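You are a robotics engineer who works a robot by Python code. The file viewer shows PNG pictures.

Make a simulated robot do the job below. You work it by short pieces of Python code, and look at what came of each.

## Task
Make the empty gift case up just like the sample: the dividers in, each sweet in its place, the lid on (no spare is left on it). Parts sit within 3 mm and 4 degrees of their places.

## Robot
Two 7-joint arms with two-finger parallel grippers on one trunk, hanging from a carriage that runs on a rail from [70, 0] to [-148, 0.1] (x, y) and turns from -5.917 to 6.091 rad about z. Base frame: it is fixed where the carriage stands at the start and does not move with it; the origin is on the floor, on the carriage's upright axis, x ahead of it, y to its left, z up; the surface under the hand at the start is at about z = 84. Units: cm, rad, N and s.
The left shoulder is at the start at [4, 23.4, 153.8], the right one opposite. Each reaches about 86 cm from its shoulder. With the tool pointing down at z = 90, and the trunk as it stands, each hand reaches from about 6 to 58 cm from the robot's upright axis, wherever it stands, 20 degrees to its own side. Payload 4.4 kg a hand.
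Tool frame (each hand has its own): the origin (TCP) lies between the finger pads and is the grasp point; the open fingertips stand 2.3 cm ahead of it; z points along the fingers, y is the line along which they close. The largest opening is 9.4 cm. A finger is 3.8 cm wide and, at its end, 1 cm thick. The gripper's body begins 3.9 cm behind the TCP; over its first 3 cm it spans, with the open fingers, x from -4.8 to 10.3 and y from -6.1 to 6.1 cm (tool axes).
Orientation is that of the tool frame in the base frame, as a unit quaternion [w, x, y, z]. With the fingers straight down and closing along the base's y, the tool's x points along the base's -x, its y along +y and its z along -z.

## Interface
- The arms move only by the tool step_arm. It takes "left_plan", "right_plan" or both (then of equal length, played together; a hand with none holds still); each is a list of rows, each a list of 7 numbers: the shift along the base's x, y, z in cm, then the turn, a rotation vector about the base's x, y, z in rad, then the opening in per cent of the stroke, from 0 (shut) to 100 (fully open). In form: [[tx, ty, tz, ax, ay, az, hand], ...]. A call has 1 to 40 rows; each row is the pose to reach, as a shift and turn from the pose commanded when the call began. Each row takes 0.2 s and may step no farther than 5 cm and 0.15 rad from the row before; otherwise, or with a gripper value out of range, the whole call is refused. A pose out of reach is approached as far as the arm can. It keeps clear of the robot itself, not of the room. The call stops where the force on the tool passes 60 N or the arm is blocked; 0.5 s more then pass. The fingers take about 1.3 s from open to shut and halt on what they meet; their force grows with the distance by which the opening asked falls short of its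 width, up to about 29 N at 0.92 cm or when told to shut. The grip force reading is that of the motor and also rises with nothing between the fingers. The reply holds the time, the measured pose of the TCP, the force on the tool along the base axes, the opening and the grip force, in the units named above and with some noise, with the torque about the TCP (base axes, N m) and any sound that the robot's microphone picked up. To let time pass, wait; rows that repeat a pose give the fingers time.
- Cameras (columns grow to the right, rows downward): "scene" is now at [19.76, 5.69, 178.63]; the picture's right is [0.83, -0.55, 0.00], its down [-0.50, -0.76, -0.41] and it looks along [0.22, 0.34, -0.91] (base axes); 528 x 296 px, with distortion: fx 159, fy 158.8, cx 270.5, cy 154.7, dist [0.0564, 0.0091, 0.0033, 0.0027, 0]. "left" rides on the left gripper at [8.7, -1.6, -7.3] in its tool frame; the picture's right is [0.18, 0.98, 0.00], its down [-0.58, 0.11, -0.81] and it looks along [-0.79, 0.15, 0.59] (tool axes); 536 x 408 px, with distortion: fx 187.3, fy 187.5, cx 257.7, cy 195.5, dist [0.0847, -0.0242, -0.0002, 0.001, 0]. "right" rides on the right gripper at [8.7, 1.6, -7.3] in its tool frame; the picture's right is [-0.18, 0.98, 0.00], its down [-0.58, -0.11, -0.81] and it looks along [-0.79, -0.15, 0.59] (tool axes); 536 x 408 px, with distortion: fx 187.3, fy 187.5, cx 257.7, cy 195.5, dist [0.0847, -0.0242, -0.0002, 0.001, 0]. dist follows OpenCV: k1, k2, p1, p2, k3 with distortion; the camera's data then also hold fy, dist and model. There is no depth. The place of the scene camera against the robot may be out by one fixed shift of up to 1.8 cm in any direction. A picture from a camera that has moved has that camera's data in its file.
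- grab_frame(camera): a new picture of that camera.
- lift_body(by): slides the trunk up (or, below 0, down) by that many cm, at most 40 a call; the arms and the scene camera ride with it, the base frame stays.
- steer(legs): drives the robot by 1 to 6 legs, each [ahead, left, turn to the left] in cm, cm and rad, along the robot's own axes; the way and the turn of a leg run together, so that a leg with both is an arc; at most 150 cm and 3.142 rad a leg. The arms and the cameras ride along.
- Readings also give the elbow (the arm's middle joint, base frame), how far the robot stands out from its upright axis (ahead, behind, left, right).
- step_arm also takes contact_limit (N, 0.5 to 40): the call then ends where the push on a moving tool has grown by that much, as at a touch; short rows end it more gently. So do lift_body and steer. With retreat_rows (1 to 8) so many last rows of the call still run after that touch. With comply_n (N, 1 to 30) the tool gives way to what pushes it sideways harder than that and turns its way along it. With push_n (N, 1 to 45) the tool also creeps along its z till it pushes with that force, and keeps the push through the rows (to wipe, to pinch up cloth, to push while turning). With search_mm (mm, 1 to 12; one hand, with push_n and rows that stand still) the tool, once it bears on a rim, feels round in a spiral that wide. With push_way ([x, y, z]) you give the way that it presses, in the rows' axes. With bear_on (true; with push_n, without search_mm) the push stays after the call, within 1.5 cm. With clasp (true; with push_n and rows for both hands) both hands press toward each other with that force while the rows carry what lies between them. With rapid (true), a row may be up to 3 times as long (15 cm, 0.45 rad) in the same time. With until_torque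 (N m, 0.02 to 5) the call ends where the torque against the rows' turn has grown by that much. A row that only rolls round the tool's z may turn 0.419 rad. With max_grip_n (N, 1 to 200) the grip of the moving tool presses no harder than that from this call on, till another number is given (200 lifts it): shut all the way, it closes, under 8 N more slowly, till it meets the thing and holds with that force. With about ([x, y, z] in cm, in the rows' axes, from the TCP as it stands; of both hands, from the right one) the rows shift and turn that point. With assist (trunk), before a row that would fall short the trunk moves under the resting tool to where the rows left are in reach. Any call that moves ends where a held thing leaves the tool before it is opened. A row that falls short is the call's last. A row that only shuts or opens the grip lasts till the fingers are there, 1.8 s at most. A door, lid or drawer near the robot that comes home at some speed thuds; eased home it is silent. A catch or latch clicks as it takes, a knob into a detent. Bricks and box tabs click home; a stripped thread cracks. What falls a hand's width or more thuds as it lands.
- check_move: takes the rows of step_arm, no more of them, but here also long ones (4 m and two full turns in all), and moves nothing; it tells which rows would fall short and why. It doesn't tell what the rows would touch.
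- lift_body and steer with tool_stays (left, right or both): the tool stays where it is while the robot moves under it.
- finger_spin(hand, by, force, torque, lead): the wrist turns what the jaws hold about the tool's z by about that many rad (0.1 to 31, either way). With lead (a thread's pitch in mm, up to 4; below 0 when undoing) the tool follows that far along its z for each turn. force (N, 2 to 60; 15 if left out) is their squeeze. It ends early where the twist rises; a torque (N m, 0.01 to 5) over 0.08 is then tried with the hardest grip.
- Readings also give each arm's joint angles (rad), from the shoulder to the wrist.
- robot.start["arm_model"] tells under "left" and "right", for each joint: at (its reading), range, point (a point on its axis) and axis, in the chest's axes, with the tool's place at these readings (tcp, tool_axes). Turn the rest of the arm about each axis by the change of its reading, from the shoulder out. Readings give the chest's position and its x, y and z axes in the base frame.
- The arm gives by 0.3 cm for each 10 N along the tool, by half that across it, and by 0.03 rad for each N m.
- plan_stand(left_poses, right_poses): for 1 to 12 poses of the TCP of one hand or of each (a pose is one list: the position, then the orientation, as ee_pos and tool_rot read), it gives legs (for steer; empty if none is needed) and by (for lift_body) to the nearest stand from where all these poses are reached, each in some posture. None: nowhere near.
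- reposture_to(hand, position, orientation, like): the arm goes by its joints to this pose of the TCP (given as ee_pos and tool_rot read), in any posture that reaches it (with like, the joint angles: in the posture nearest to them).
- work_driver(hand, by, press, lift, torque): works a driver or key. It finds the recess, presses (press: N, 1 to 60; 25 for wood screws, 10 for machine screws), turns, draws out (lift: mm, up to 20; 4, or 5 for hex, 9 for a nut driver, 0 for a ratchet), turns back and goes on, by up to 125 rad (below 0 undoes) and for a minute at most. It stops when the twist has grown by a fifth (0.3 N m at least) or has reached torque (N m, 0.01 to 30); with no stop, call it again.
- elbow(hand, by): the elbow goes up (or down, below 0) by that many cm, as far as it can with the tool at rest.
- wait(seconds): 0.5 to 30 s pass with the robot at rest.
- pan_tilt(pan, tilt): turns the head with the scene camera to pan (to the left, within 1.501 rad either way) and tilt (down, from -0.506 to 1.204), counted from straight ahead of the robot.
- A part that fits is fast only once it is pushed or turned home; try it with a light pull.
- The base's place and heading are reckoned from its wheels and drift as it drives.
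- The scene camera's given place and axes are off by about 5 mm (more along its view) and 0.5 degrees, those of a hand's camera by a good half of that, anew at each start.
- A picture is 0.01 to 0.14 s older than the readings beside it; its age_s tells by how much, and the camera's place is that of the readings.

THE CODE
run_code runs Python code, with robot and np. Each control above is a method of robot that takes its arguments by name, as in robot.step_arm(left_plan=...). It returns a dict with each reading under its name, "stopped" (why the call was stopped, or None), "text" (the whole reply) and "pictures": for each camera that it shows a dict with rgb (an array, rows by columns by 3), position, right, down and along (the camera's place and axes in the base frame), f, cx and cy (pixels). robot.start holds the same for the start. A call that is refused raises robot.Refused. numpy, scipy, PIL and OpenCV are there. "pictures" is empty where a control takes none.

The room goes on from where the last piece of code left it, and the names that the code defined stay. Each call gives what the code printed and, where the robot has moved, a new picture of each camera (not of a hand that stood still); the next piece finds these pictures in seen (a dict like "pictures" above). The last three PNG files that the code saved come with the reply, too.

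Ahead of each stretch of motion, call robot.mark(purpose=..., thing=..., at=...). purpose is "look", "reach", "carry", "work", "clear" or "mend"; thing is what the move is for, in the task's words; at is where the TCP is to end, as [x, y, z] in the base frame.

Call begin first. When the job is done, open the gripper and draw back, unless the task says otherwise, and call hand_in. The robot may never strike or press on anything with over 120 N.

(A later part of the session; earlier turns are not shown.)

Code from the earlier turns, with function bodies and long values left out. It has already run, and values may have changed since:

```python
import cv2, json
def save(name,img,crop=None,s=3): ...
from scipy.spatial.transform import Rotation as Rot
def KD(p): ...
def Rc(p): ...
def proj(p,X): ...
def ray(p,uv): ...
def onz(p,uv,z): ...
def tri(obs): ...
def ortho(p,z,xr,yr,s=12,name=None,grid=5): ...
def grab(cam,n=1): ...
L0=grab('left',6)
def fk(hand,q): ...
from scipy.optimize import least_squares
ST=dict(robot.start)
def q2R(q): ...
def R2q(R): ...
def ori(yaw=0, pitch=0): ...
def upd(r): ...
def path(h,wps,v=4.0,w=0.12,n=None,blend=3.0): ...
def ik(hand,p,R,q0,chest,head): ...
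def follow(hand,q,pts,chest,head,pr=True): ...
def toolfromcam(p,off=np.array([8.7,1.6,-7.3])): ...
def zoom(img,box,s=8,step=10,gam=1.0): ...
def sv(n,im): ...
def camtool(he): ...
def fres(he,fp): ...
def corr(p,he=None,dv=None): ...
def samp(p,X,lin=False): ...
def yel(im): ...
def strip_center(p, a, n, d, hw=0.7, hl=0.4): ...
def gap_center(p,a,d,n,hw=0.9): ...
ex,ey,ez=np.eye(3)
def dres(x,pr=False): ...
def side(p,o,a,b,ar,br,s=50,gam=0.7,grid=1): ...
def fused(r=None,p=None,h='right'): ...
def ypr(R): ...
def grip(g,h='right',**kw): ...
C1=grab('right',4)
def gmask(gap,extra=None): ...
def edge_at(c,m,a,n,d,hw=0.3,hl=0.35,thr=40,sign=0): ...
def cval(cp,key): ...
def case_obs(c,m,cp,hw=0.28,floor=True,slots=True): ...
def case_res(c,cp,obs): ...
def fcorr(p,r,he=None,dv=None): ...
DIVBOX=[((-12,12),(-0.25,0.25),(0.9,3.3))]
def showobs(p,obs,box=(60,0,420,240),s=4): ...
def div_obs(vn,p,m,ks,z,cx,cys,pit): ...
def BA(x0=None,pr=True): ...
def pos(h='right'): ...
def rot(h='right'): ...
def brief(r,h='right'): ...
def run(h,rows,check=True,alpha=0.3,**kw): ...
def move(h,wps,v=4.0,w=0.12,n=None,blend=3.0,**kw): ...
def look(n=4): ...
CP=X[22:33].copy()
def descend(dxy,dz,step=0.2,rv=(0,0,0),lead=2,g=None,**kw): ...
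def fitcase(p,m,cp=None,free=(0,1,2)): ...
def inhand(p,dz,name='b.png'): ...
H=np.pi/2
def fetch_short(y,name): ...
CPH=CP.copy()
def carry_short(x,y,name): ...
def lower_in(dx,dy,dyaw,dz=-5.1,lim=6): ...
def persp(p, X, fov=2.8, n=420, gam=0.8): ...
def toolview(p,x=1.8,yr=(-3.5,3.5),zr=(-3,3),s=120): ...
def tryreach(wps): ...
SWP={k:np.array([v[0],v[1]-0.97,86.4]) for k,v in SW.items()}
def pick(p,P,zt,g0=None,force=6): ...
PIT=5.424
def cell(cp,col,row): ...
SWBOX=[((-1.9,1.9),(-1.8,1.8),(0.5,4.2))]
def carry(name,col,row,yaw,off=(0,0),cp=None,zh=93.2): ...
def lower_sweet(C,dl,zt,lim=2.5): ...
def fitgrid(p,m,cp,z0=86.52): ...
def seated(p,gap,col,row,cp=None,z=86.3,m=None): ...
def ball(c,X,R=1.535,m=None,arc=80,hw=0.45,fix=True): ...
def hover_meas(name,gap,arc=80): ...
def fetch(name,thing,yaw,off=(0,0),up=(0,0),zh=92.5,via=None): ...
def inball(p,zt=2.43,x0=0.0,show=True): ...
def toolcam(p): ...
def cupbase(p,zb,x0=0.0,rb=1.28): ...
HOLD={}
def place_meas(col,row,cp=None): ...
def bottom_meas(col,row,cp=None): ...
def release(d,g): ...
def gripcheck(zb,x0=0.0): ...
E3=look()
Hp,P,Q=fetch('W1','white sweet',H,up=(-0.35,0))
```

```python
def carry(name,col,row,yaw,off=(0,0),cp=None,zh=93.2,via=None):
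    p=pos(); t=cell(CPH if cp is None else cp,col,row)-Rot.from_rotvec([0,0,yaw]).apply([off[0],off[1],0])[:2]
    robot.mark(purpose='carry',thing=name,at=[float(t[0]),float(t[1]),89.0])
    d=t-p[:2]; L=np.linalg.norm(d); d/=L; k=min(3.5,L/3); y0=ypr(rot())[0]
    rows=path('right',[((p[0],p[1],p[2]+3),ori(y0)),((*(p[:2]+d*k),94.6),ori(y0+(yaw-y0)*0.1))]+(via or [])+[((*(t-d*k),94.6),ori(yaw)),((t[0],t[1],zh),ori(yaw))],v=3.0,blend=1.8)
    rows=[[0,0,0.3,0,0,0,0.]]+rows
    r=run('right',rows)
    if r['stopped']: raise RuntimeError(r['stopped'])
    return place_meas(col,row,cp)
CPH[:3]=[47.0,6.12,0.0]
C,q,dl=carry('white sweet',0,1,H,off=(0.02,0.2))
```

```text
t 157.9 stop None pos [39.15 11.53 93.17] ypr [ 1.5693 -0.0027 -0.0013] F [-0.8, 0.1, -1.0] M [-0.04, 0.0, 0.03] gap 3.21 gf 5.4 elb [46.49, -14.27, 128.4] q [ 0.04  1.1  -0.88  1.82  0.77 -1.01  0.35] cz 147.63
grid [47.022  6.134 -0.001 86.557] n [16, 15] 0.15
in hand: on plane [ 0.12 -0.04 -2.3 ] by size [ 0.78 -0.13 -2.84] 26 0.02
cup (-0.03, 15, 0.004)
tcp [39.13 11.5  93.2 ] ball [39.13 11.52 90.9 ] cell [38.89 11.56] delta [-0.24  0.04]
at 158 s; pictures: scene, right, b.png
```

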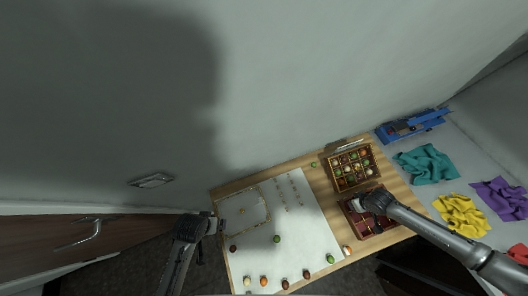

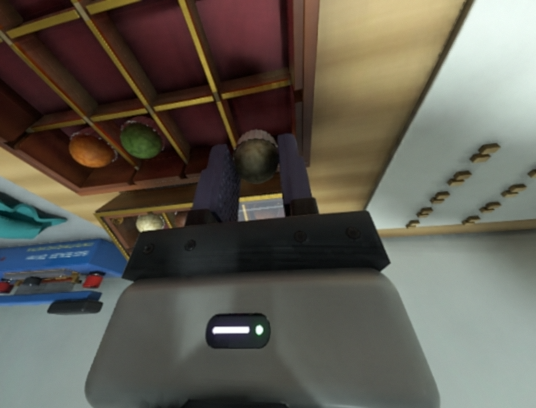

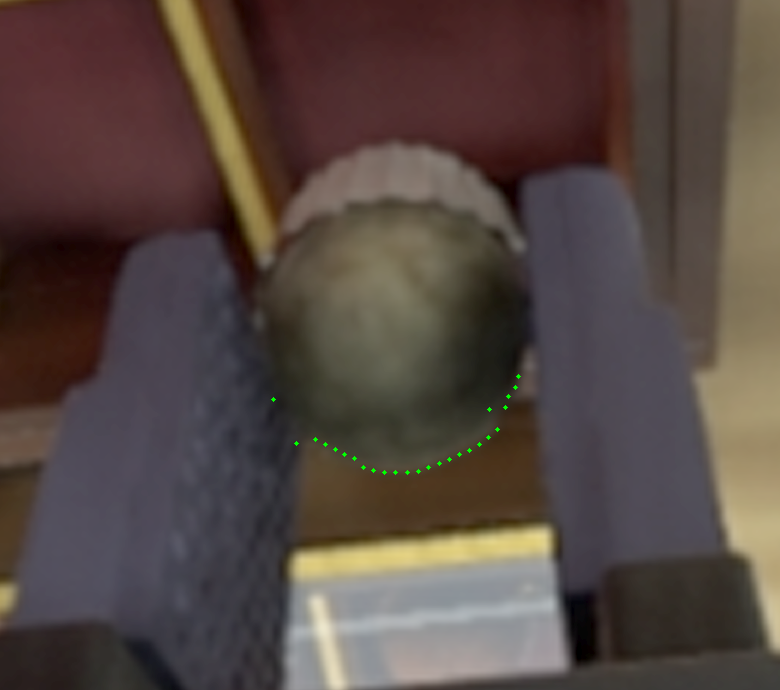

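```python
r=lower_sweet(C,(-0.07,0.03),89.12)
E,q,dl=bottom_meas(0,1); fitcase(E,gmask(3.2,SWBOX),CPH,free=(0,1,2,3))
```

```text
t 160.4 stop None pos [38.99 11.5  89.14] ypr [ 1.5715 -0.001  -0.001 ] F [0.0, 0.8, 0.2] M [0.0, 0.01, -0.01] gap 3.21 gf 5.2 elb [44.57, -13.41, 126.25] q [ 0.04  1.02 -0.9   1.69  0.74 -0.96  0.31] cz 147.63
grid [47.077  6.076 -0.002 86.554] n [13, 10] 0.17
cup (-0.04, 14, 0.01)
tcp [39.03 11.49 89.11] over divider 2.56 ball [39.03 11.51 86.82] cell [38.95 11.51] delta [-0.08 -0.  ]
case [47.0803  6.1293 -0.0024 88.4164] 36 0.34
at 160 s; pictures: scene, right, a.png
```

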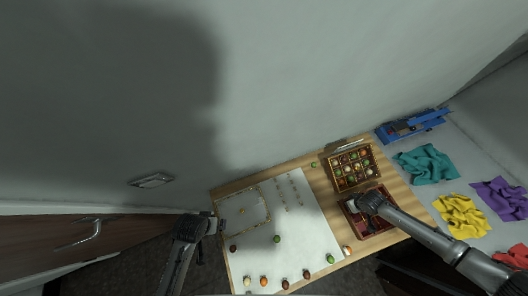

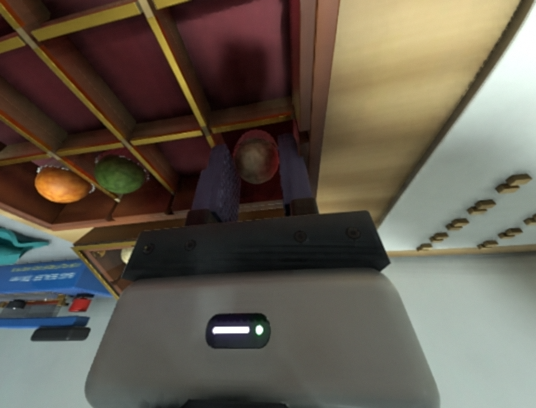

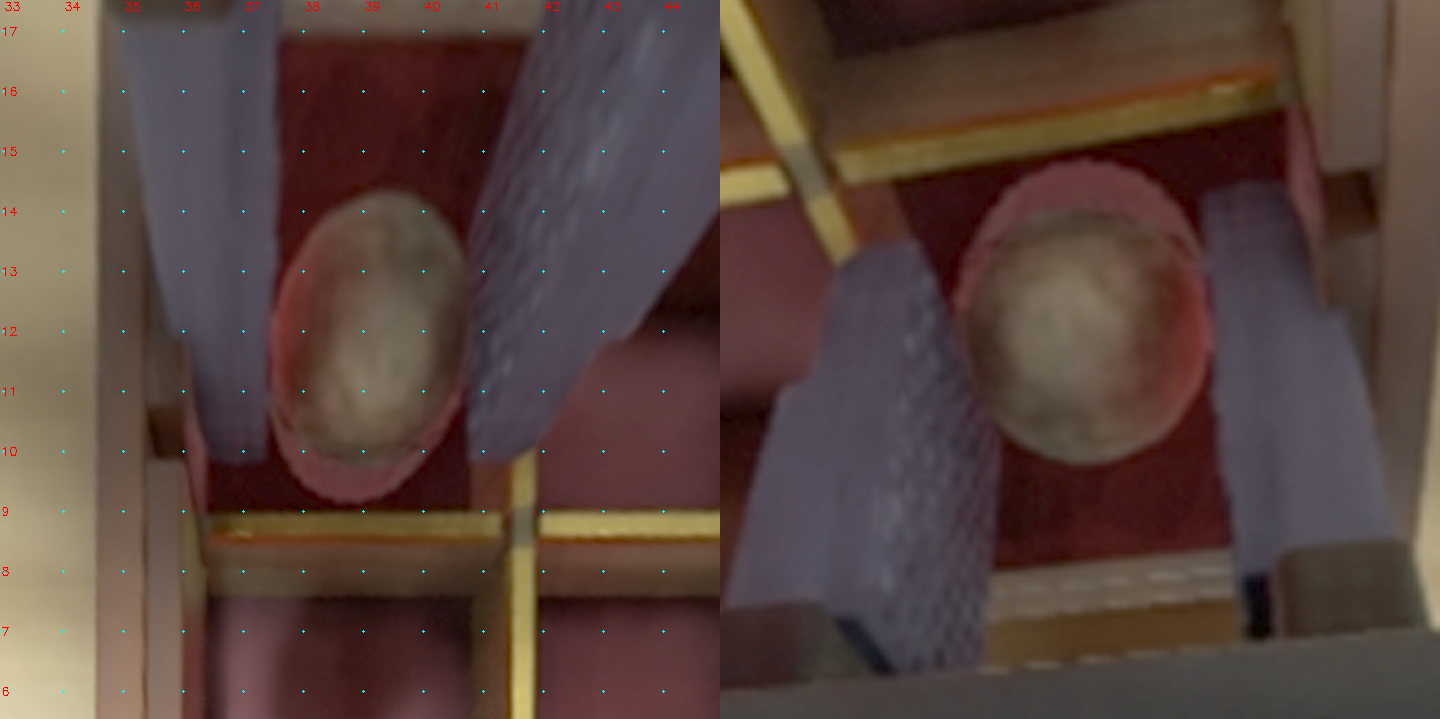

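```python
robot.mark(purpose='clear',thing='white sweet',at=[39.4,11.5,93])
run('right',[[0.02,0.0,0,0,0,0,37.6]])
E3=look(); print(E3['ft']); seated(E3,3.54,0,1)
```

```text
t 161.0 stop None pos [39.01 11.5  89.14] ypr [ 1.5715 -0.001  -0.0011] F [0.8, -0.7, 0.2] M [-0.01, 0.01, -0.01] gap 3.52 gf 0.1 elb [44.57, -13.41, 126.25] q [ 0.04  1.02 -0.9   1.69  0.74 -0.96  0.31] cz 147.63
[39.03721083 11.49048927 89.11312327]
grid [47.067  6.081 -0.002 86.576] n [13, 10] 0.17
seated [39.03 11.51 86.38] by size [38.96 11.09 86.73] cell [38.94 11.52] off [ 0.09 -0.01] 28 0.017
at 161 s; pictures: scene, right, a.png
```

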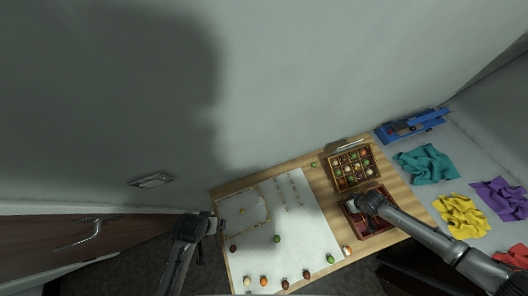

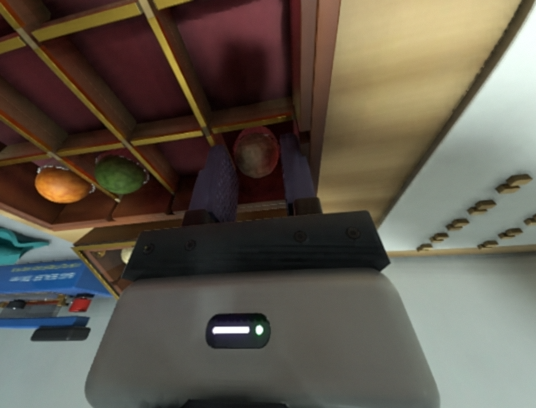

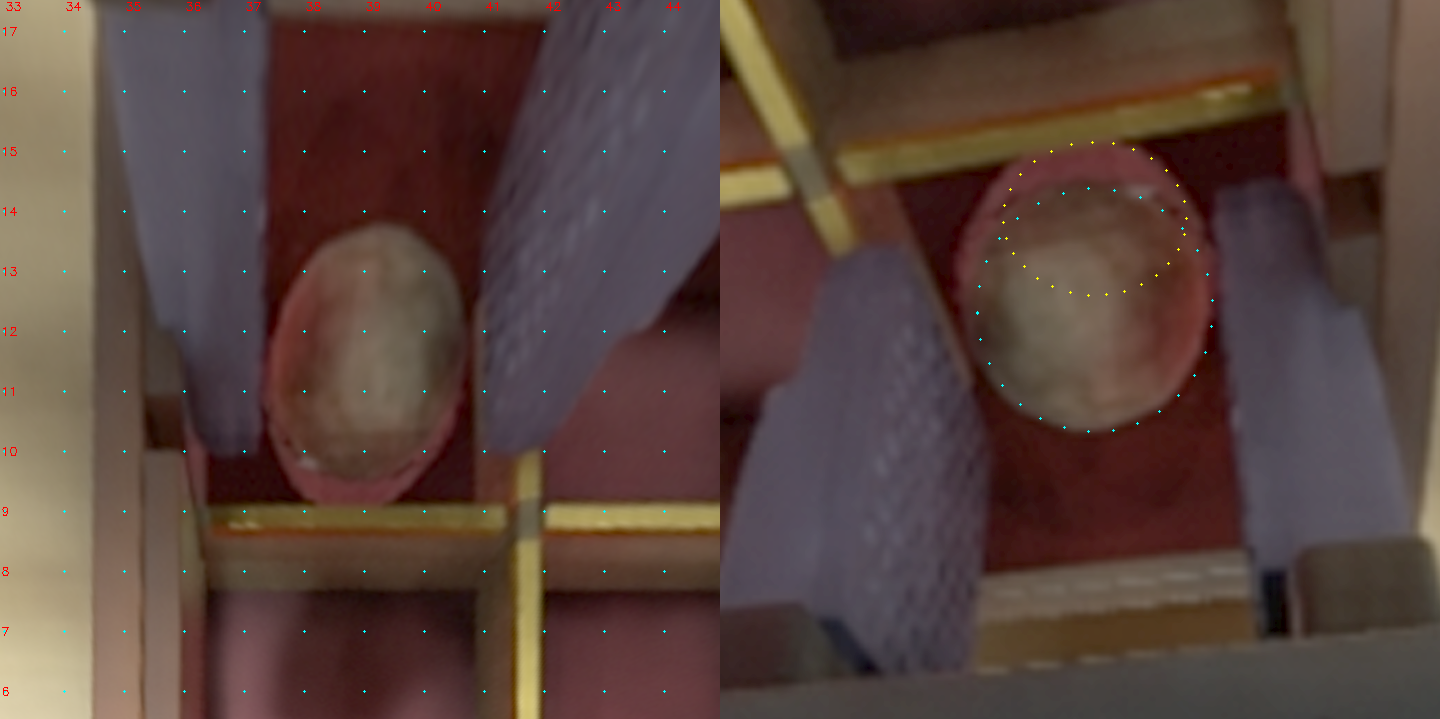

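```python
for k in ['O2','W3','W4','B1','B2','G2','G3']: SWP[k][:2]+=[0.05,0.25]
Hp,P,Q=fetch('O2','orange sweet',H,up=(0.35,0))
```

```text
t 165.3 stop None pos [-11.93  -1.67  92.47] ypr [ 1.5685  0.0015 -0.0041] F [0.3, 0.6, -0.6] M [-0.03, 0.02, 0.02] gap 5.16 gf 0.0 elb [15.82, -18.43, 112.93] q [-0.36  0.23 -1.37  1.84 -0.3  -1.54  1.  ] cz 147.62
O2 on plane [-11.87  -1.69  86.4 ] by size [-11.92  -1.9   86.65] n 31 err 0.01 tcp [-11.97  -1.73  92.47]
at 165 s; pictures: scene, right, a.png
```

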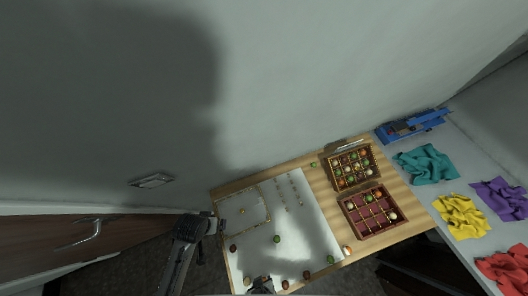

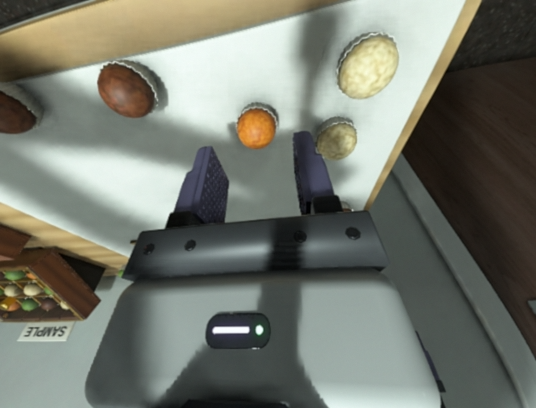

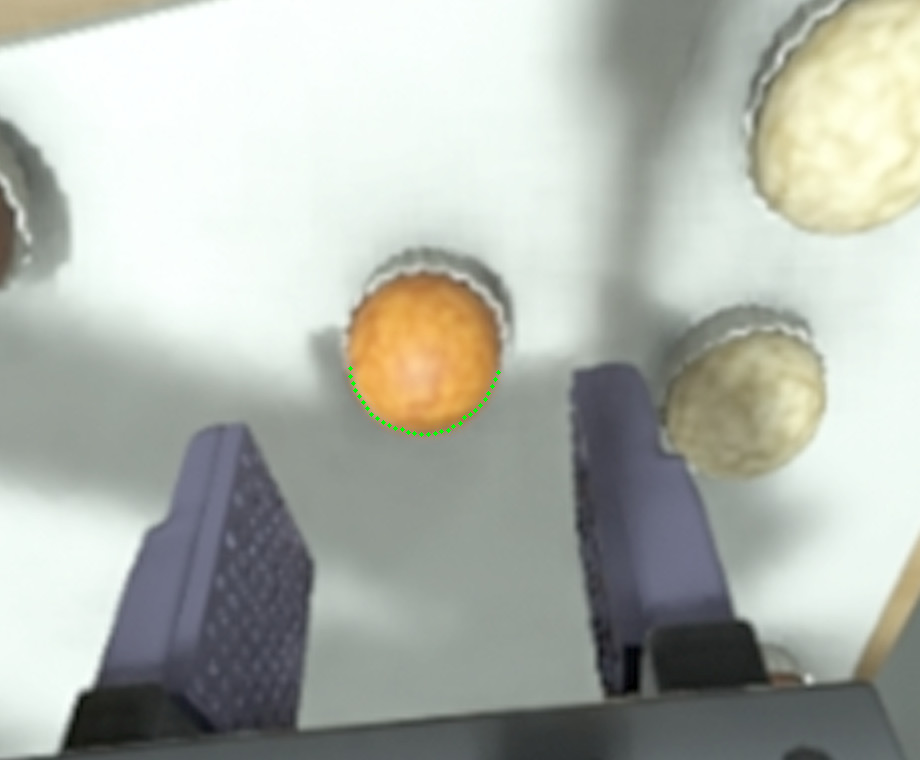

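```python
r=pick(Hp,P,88.58,force=7)
Gp=gripcheck(86.4)
```

```text
t 168.4 stop None pos [-11.69  -1.63  88.57] ypr [ 1.5683  0.0015 -0.0036] F [0.0, 0.4, -0.5] M [0.0, 0.03, 0.03] gap 3.26 gf 5.9 elb [15.94, -17.5, 112.35] q [-0.34  0.22 -1.35  1.71 -0.29 -1.43  1.02] cz 147.62
[-11.67  -1.61  88.56] [ 1.5682  0.0014 -0.0036]
in hand: on plane [-0.02 -0.02 -2.16] by size [ 0.31 -0.08 -2.44] 28 0.011
cup (0.04, 15, 0.012)
{'x': 0.028166544829526928, 'z': 2.164591167530972}
at 168 s; pictures: scene, right, b.png
```

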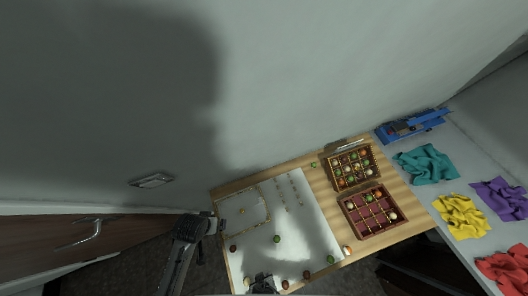

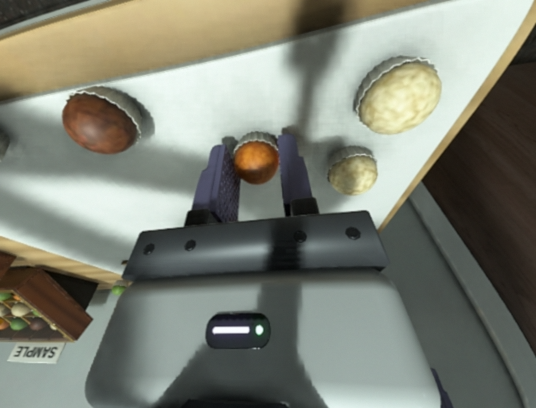

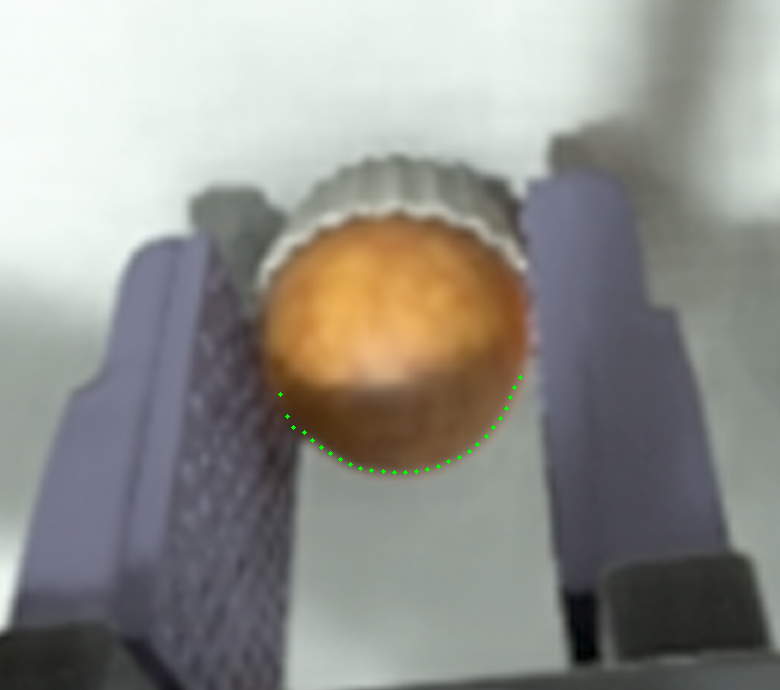

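```python
C,q,dl=carry('orange sweet',0,-1,H,off=(0.03,0.2))
if np.abs(dl).max()<0.6:
    r=lower_sweet(C,(dl[0]+0.17,dl[1]),89.1)
    E,q,dl=bottom_meas(0,-1)
```

```text
t 173.2 stop None pos [39.1   0.63 93.15] ypr [1.5692 0.0029 0.0007] F [1.2, 0.1, 0.6] M [0.02, 0.0, -0.01] gap 3.25 gf 6.3 elb [48.27, -17.75, 134.98] q [-0.13  1.3  -1.    1.92  0.63 -0.75  0.55] cz 147.61
grid [47.108  6.34  -0.009 86.467] n [14, 7] 0.12
in hand: on plane [-0.03 -0.01 -2.16] by size [-0.09  0.   -2.11] 26 0.013
cup (-0.02, 15, 0.01)
tcp [39.11  0.69 93.16] ball [39.11  0.71 90.99] cell [38.93  0.99] delta [-0.18  0.27]
t 175.8 stop None pos [39.05  0.89 89.14] ypr [ 1.5708  0.002  -0.0007] F [0.0, -0.7, -0.7] M [-0.05, 0.02, -0.02] gap 3.25 gf 6.6 elb [46.94, -17.42, 131.46] q [-0.11  1.2  -1.02  1.78  0.63 -0.72  0.49] cz 147.61
grid [47.147  6.244 -0.003 86.516] n [7, 6] 0.08
cup (0.28, 15, 0.026)
tcp [39.07  0.86 89.15] over divider 2.63 ball [39.07  0.88 86.98] cell [38.99  0.85] delta [-0.08 -0.03]
at 176 s; pictures: scene, right, b.png, a.png
```

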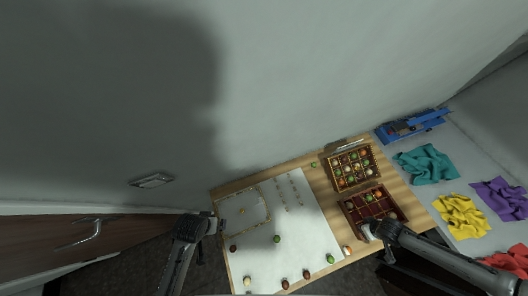

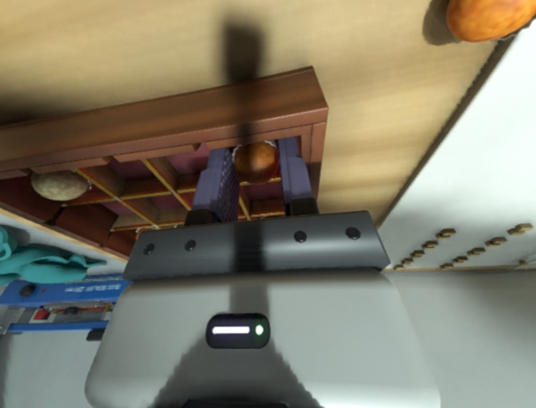

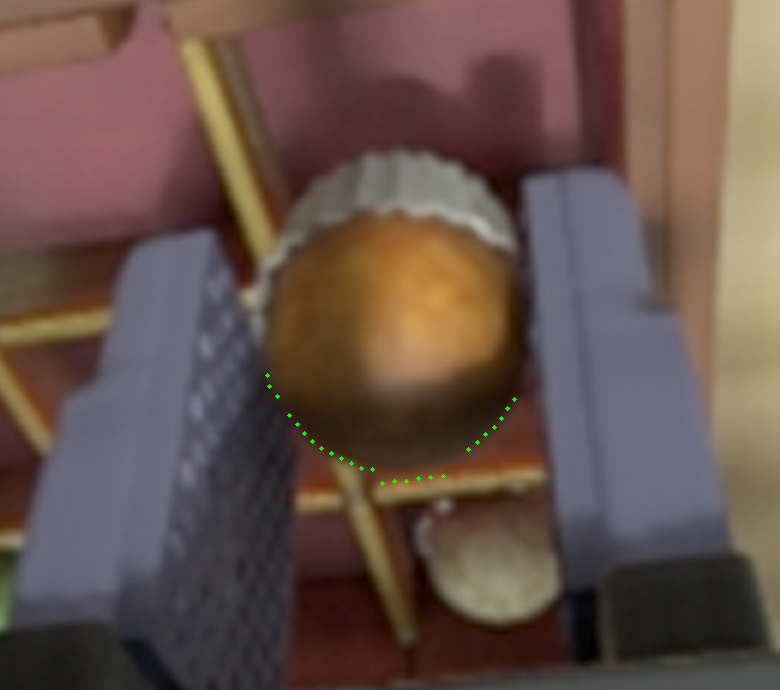

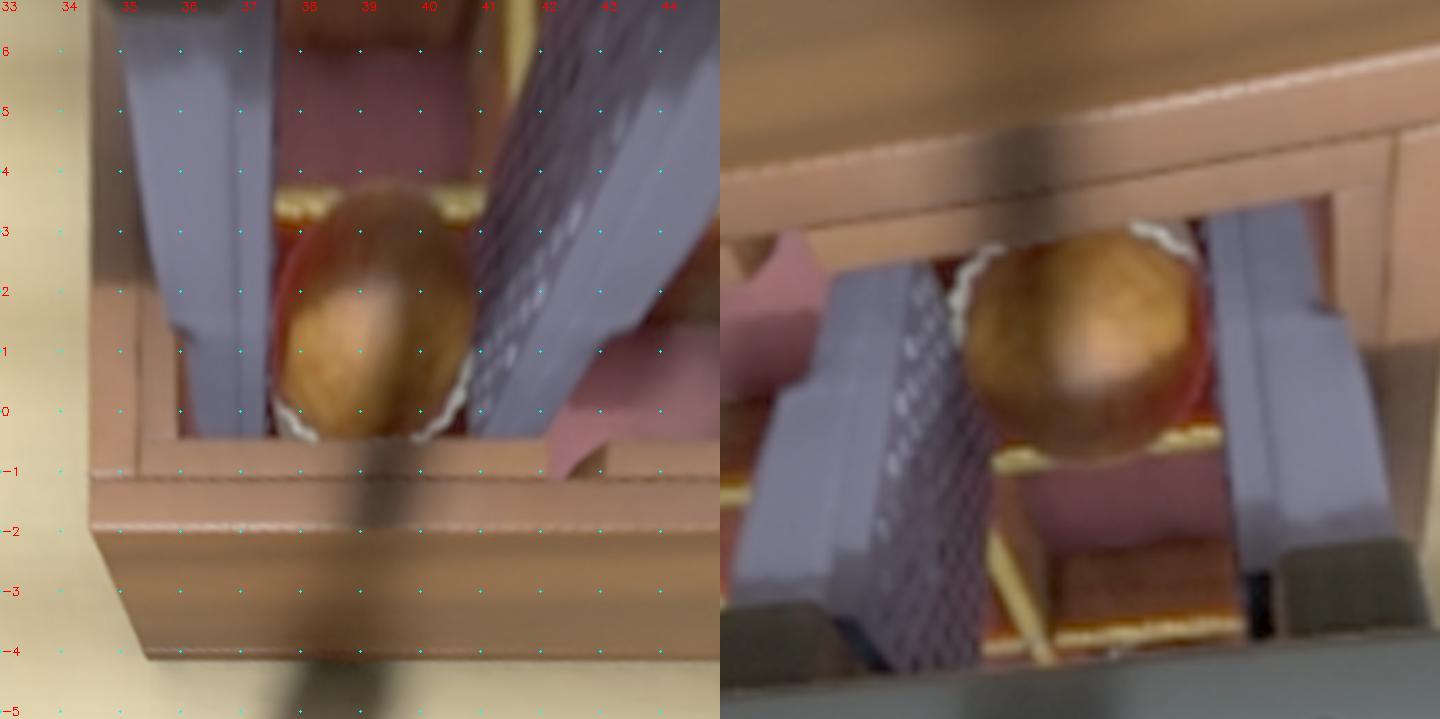

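```python
fitcase(E,gmask(3.25,SWBOX),CPH,free=(0,1,2,3))
robot.mark(purpose='clear',thing='orange sweet',at=[39.4,0.8,93])
run('right',[[0.0,-0.07,-0.06,0,0,0,38.1]])
E3=look(); print(E3['ft']); seated(E3,3.58,0,-1)
```

```text
case [47.018   6.1592  0.0048 88.4286] 38 0.24
t 176.7 stop None pos [39.09  0.86 89.1 ] ypr [ 1.5708  0.0024 -0.0031] F [0.4, 0.5, -0.3] M [0.02, -0.01, -0.05] gap 3.54 gf 0.1 elb [46.74, -17.2, 131.45] q [-0.11  1.2  -1.02  1.78  0.63 -0.72  0.49] cz 147.61
[39.09686591  0.81930804 89.10488123]
grid [47.168  6.243 -0.002 86.539] n [6, 5] 0.04
seated [39.15  1.09 86.34] by size [39.18  1.23 86.23] cell [39.02  0.83] off [0.13 0.26] 30 0.04
at 177 s; pictures: scene, right, a.png
```

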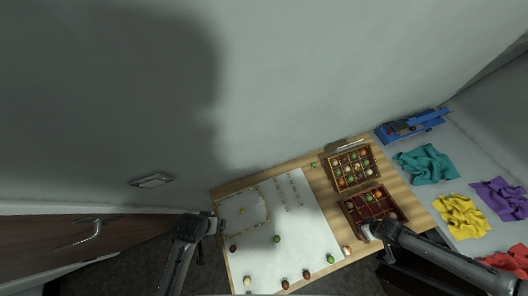

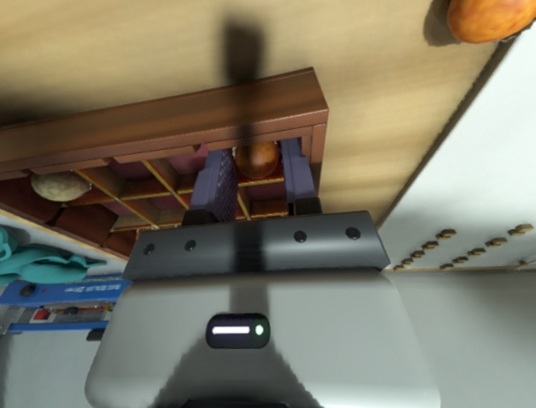

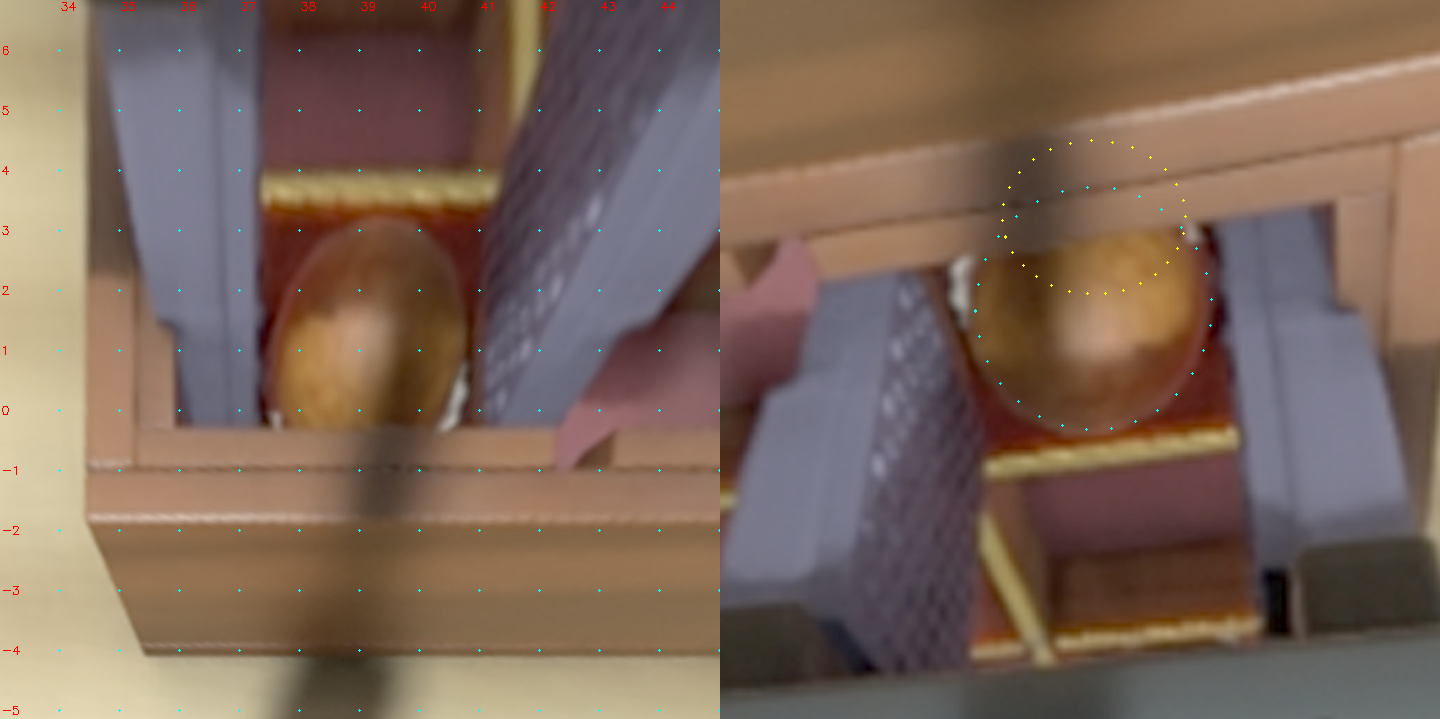

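```python
Hp,P,Q=fetch('G2','green sweet',H,up=(0.35,0))
```

```text
t 179.4 stop None pos [18.87 -5.01 92.48] ypr [1.5711 0.0045 0.0031] F [0.6, -0.3, 0.2] M [0.0, 0.01, -0.04] gap 4.86 gf 0.1 elb [40.82, -21.6, 126.56] q [-0.35  1.01 -1.1   2.14  0.07 -1.1   0.92] cz 147.65
G2 on plane [18.69 -4.95 86.4 ] by size [18.69 -4.95 86.4 ] n 31 err 0.008 tcp [18.9  -4.99 92.49]
at 179 s; pictures: scene, right, a.png
```

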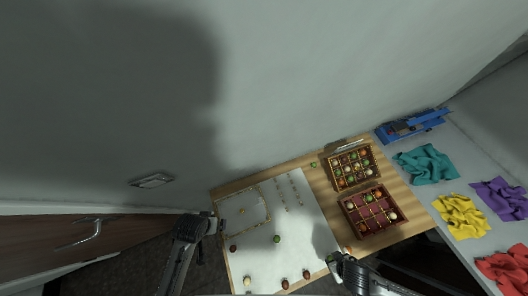

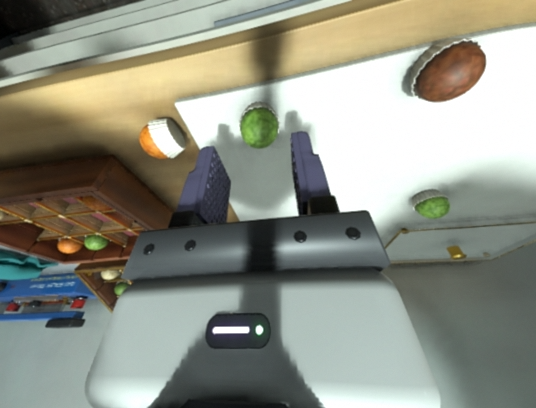

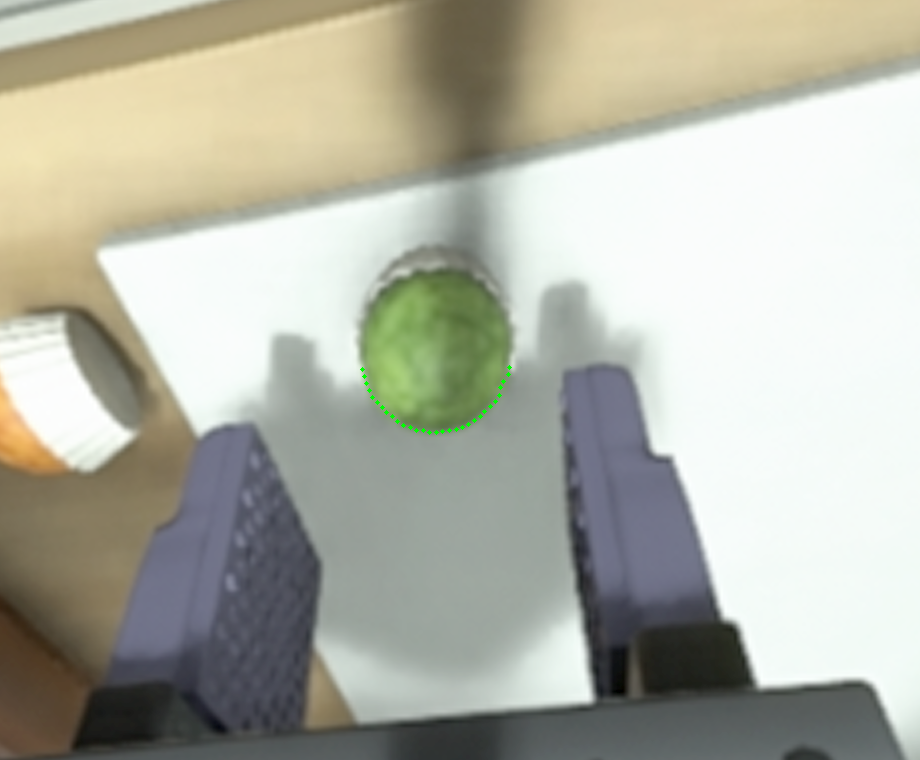

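```python
_fitgrid=fitgrid
def grid_obs(c,m,g):
    u=np.array([np.cos(g[2]),np.sin(g[2]),0]);v=np.array([-u[1],u[0],0]);o=np.array([g[0],g[1],g[3]]); obs=[]
    for ax,n,d,lines,cells in [(0,u,v,(-1,0,1),(-1,0,1)),(1,v,u,(-.5,.5),(-1.5,-.5,.5,1.5))]:
        for l in lines:
            for ce in cells:
                for t in(-1.9,-1.0,0,1.0,1.9):
                    a=o+n*l*PIT+d*(ce*PIT+t)
                    uv=proj(c,np.array([a-0.45*n,a,a+0.45*n]))
                    if (uv<3).any() or (uv[:,0]>532).any() or (uv[:,1]>404).any(): continue
                    ui=uv.round().astype(int)
                    if m[ui[:,1],ui[:,0]].any(): continue
                    sg=np.sign((a-c['position'])@n)
                    ts=np.linspace(-0.45,0.45,46); im,ok=samp(c,a+sg*ts[None,:,None]*n+np.linspace(-.25,.25,5)[:,None,None]*d)
                    y=(im[...,1]-im[...,2]).mean(0); i=y.argmax(); col=im.mean(0)[i]
                    if y[i]<22 or i>38 or y[i:].min()>0.35*y[i] or not(0.72<col[1]/col[0]<1.02): continue
                    th=(y[i]+y[i:].min())/2; j=i+np.argmax(y[i:]<th)
                    te=np.interp(th,[y[j],y[j-1]],[ts[j],ts[j-1]])
                    P=a+sg*te*n; sc=np.linalg.norm(proj(c,P+0.01*n)-proj(c,P))/0.01
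                    obs.append((ax,l*PIT+sg*0.175,proj(c,P),sc))
    return obs
def grid_res(c,x,obs):
    if not obs: return np.zeros(0)
    rays=ray(c,np.array([o_[2] for o_ in obs]))
    P=c['position']+rays*((x[3]-c['position'][2])/rays[:,2])[:,None]
    L=(P[:,:2]-x[:2])@np.array([[np.cos(x[2]),-np.sin(x[2])],[np.sin(x[2]),np.cos(x[2])]])
    return np.array([(L[i,o_[0]]-o_[1])*o_[3] for i,o_ in enumerate(obs)])
def fitgrid(p,m,cp,z0=86.55,pr=True):
    c=fcorr(p,None); g=np.array([cp[0],cp[1],cp[2],z0])
    def cpof(x): q=CP.copy(); q[:3]=x[:3]; q[3]=x[3]+1.87; return q
    for it in range(2):
        o1=grid_obs(c,m,g); o2=case_obs(c,m,cpof(g),floor=False)
        s=least_squares(lambda x:np.r_[grid_res(c,x,o1),case_res(c,cpof(x),o2) if o2 else [],(x[3]-z0)*2,(x[2])*50],g,loss='cauchy',f_scale=0.35); g=s.x
    if pr: print('grid',g.round(3),'n',len(o1),len(o2),np.median(abs(s.fun)).round(2))
    return g
g=fitgrid(E3,gmask(3.58,SWBOX),CPH); print(cell(g,0,-1))
r=pick(Hp,P,88.6,force=7)
Gp=gripcheck(86.4)
if 3.14<ST['right_finger_gap']<3.45:
    C,q,dl=carry('green sweet',1,-1,H,off=(HOLD['x'],0))
```

```text
grid [47.063  6.159  0.003 86.599] n 14 35 0.22
[38.94067977  0.71461362]
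t 182.3 stop None pos [18.65 -4.98 88.58] ypr [1.5712 0.0035 0.0035] F [-0.1, -0.5, 0.6] M [-0.01, 0.04, -0.01] gap 3.28 gf 6.7 elb [39.48, -21.32, 124.18] q [-0.34  0.94 -1.1   2.01  0.06 -1.03  0.9 ] cz 147.65
[18.69 -4.97 88.61] [1.5706 0.0036 0.0044]
in hand: on plane [ 0.04 -0.01 -2.21] by size [ 0.36 -0.08 -2.46] 31 0.01
cup (0.09, 14, 0.011)
{'x': 0.08563923902300946, 'z': 2.2077629137254746}
t 185.6 stop None pos [44.35  0.68 93.05] ypr [ 1.5703 -0.0038  0.0017] F [0.2, -0.5, 0.0] M [0.03, 0.01, 0.01] gap 3.28 gf 5.9 elb [49.17, -17.03, 136.45] q [-0.1   1.34 -1.    1.8   0.81 -0.65  0.36] cz 147.65
grid [47.016  6.274  0.001 86.517] n 23 68 0.22
in hand: on plane [ 0.02  0.   -2.21] by size [ 0.1  -0.01 -2.27] 27 0.008
cup (0.04, 15, 0.009)
tcp [44.39  0.68 93.1 ] ball [44.39  0.77 90.89] cell [44.31  0.85] delta [-0.08  0.07]
at 186 s; pictures: scene, right, b.png
```

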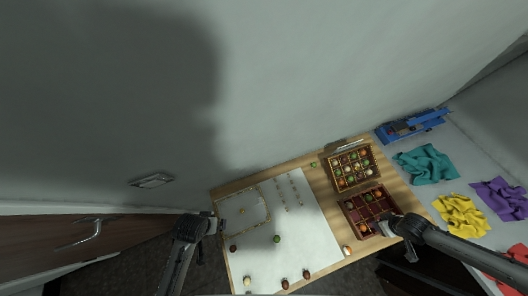

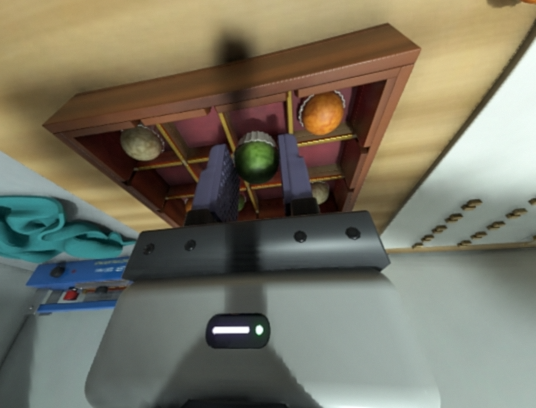

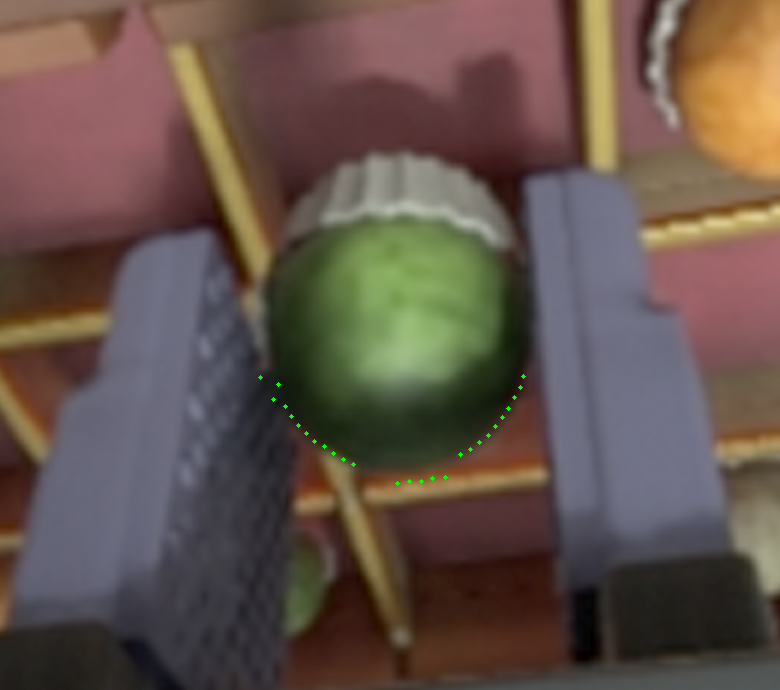

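```python
def audit(p,g,cells,m=None,name='c.png',n=360):
    c=fcorr(p,None); ims=[]
    for col,row in cells:
        t=cell(g,col,row); X=np.array([t[0],t[1],g[3]-0.2])
        uv=proj(c,X)
        if not(5<uv[0]<530 and 3<uv[1]<400): continue
        im=persp(c,X,fov=2.4,n=n,gam=0.65); k=n/4.8
        for a in np.linspace(0,6.28,40): cv2.circle(im,(int(round(n/2+1.55*k*np.cos(a))),int(round(n/2+1.55*k*np.sin(a)))),1,(0,255,255),-1)
        b=ball(c,X,m=m,arc=100,hw=0.35); d=X-c['position']
        if b:
            off=onz(c,b['uv'],X[2])[:2]-t
            print((col,row),'off',off.round(2),'n',b['n'],'err',round(b['err'],3),'view',np.round(d,0))
            dd=d/np.linalg.norm(d); r_=np.cross(dd,ez); r_/=np.linalg.norm(r_); u_=np.cross(r_,dd)
            for ry in ray(c,b['pts']):
                Y=ry*np.linalg.norm(d)/(ry@dd)-d; cv2.circle(im,(int(round(n/2+k*(Y@r_))),int(round(n/2-k*(Y@u_)))),1,(255,0,255),-1)
        cv2.putText(im,str((col,row)),(4,16),0,0.5,(255,255,255),1); ims.append(im)
    while len(ims)%4: ims.append(np.zeros((n,n,3),np.uint8))
    if ims: sv(name,np.vstack([np.hstack(ims[i:i+4]) for i in range(0,len(ims),4)]))
audit(C,q,[(0,-1),(3,-1)])
r=lower_sweet(C,dl,89.1)
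E,q,dl=bottom_meas(1,-1)
```

```text
(0, -1) off [0.2  0.14] n 27 err 0.017 view [ -4.   9. -14.]
(3, -1) off [0.04 0.03] n 30 err 0.013 view [ 13.   9. -14.]
t 188.3 stop None pos [44.15  0.69 89.12] ypr [ 1.5718 -0.0034  0.002 ] F [0.0, -0.4, -0.6] M [0.01, 0.0, 0.0] gap 3.28 gf 6.4 elb [47.79, -16.8, 132.92] q [-0.08  1.24 -1.01  1.67  0.81 -0.63  0.31] cz 147.65
grid [46.904  6.274  0.002 86.489] n 14 43 0.25
cup (-0.27, 5, 0.011)
tcp [44.22  0.69 89.17] over divider 2.68 ball [44.22  0.79 86.96] cell [44.21  0.84] delta [-0.01  0.06]
at 188 s; pictures: scene, right, c.png, a.png
```

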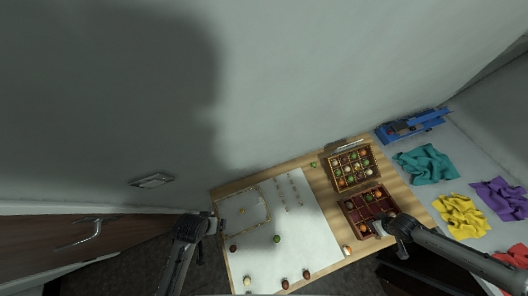

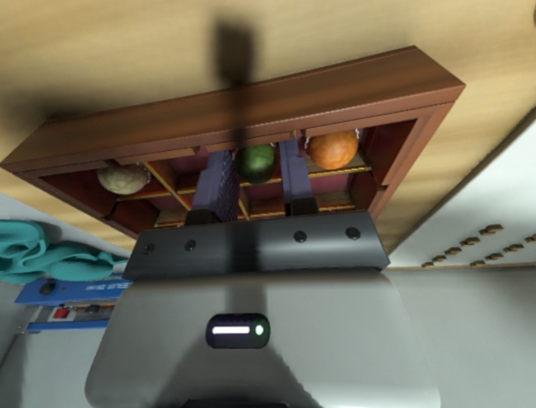

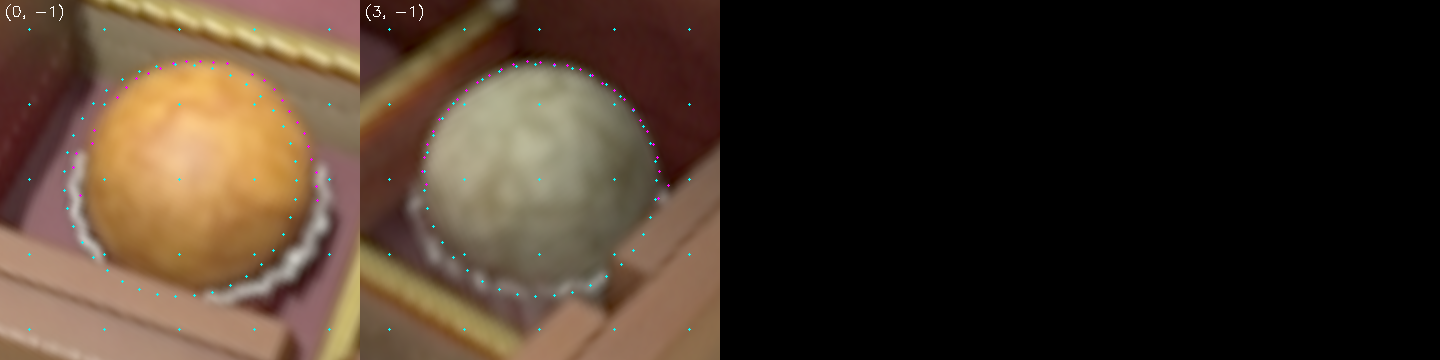

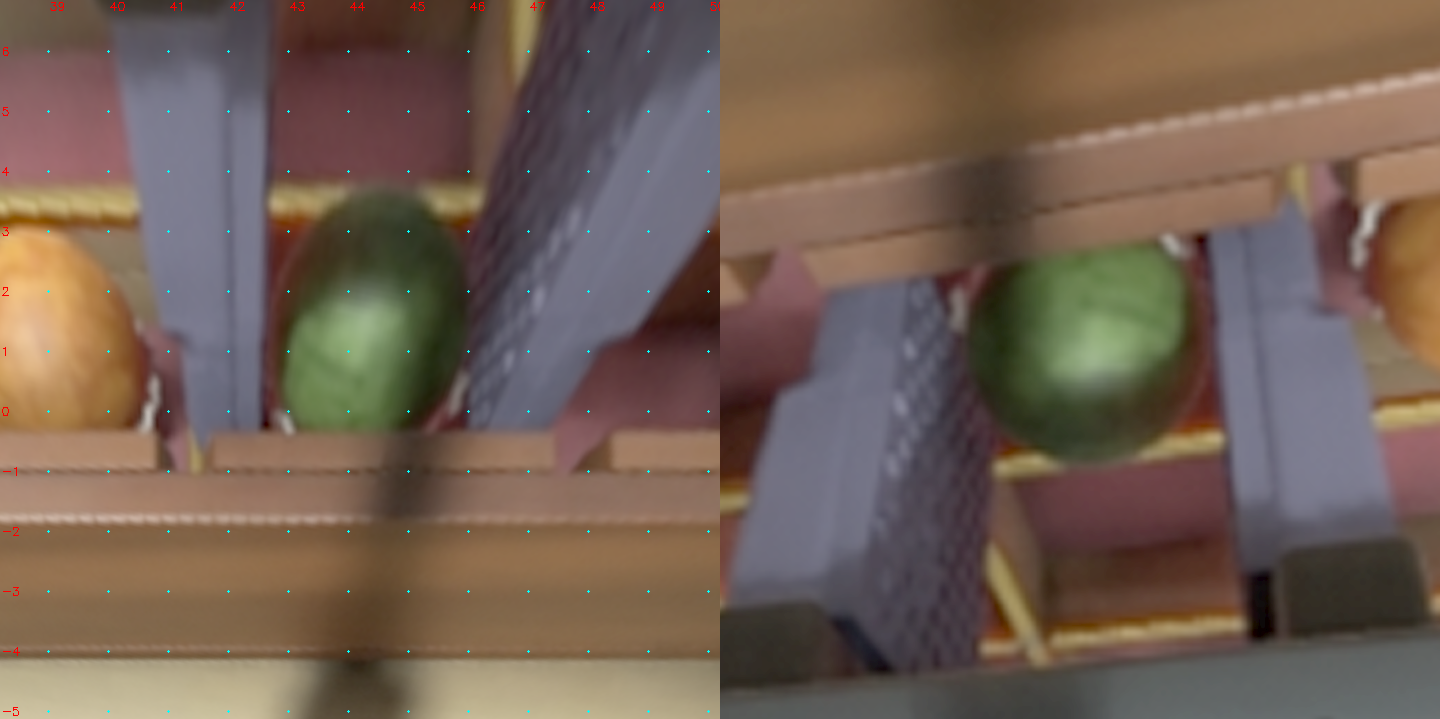

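```python
def reframe(p,R,t):
    c=dict(p); c['position']=R.inv().apply(p['position']-t)
    for k in('right','down','along'): c[k]=R.inv().apply(p[k])
    return c
c1=fcorr(C1,None)
uv=np.array([(615,571),(1140,612),(435,809),(845,869),(328,970)])/6+[340,40]
XY=np.array([(-1,-.5,0),(-1,.5,0),(0,-.5,0),(0,.5,0),(1,-.5,0)])*PIT
s=least_squares(lambda x:(proj(c1,Rot.from_rotvec(x[:3]).apply(XY)+x[3:])-uv).ravel(),[0.35,0,0,48.5,26,90]); xs=s.x; print(xs.round(3),np.abs(s.fun).max())
def fitsample(c,m,x0):
    x=np.array(x0)
    for it in range(3):
        o=grid_obs(reframe(c,Rot.from_rotvec(x[:3]),x[3:]),m,np.zeros(4))
        s=least_squares(lambda y:np.r_[grid_res(reframe(c,Rot.from_rotvec(y[:3]),y[3:]),np.zeros(4),o),(y[:3]-[x0[0],0,0])*30],x,loss='cauchy',f_scale=0.35); x=s.x
    print('sample',x.round(3),len(o),np.median(abs(s.fun)).round(2)); return x
xs=fitsample(c1,gmask(0.3,DIVBOX),xs)
_fc=fcorr
def audit_c(c,cells,name,m=None):
    global fcorr
    fcorr=lambda p,r:p
    try: audit(c,np.zeros(4),cells,m=m,name=name)
    finally: fcorr=_fc
ALL=[(c_,r_) for r_ in(1,0,-1) for c_ in range(4)]
audit_c(reframe(c1,Rot.from_rotvec(xs[:3]),xs[3:]),ALL,'a.png')
mL=np.zeros((408,536),np.uint8); mL[113:,90:195]=1; mL[200:]=1
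xl=fitsample(L0,mL,xs); audit_c(reframe(L0,Rot.from_rotvec(xl[:3]),xl[3:]),ALL,'b.png')
```

```text
[ 0.419 -0.004 -0.011 48.455 27.585 90.581] 0.7269314188969815
sample [ 0.421 -0.004 -0.01  48.474 27.609 90.565] 52 0.08
(2, 1) off [-0.04 -0.02] n 28 err 0.011 view [ 22.  15. -20.]
(3, 1) off [ 0.01 -0.02] n 28 err 0.013 view [ 28.  15. -20.]
(0, 0) off [-0.01 -0.04] n 19 err 0.012 view [ 11.  10. -20.]
(1, 0) off [0.01 0.01] n 30 err 0.012 view [ 17.  10. -20.]
(2, 0) off [-0.04 -0.09] n 22 err 0.024 view [ 22.  10. -20.]
(3, 0) off [ 0.04 -0.03] n 30 err 0.017 view [ 28.  10. -20.]
(0, -1) off [-0.01  0.01] n 30 err 0.014 view [ 11.   4. -20.]
(1, -1) off [-0.02 -0.01] n 30 err 0.011 view [ 17.   4. -20.]
(2, -1) off [ 0.04 -0.02] n 25 err 0.025 view [ 22.   4. -20.]
(3, -1) off [0.14 0.01] n 20 err 0.029 view [ 28.   4. -20.]
sample [ 0.427 -0.015 -0.007 48.376 27.428 90.114] 44 0.12
(1, 1) off [-0.02  0.05] n 28 err 0.023 view [  8. -12. -22.]
(2, 1) off [-0.04  0.04] n 30 err 0.016 view [ 13. -12. -22.]
(3, 1) off [-0.07  0.07] n 29 err 0.013 view [ 18. -12. -22.]
(1, 0) off [-0.  0.] n 29 err 0.02 view [  8. -18. -22.]
(2, 0) off [-0.02  0.01] n 30 err 0.014 view [ 13. -18. -22.]
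(3, 0) off [-0.07  0.05] n 30 err 0.016 view [ 18. -18. -22.]
(1, -1) off [ 0.03 -0.05] n 18 err 0.009 view [  8. -23. -22.]
(2, -1) off [-0.06 -0.02] n 31 err 0.017 view [ 13. -23. -22.]
(3, -1) off [-0.04 -0.04] n 28 err 0.013 view [ 18. -23. -22.]
at 188 s; pictures: a.png, b.png
```

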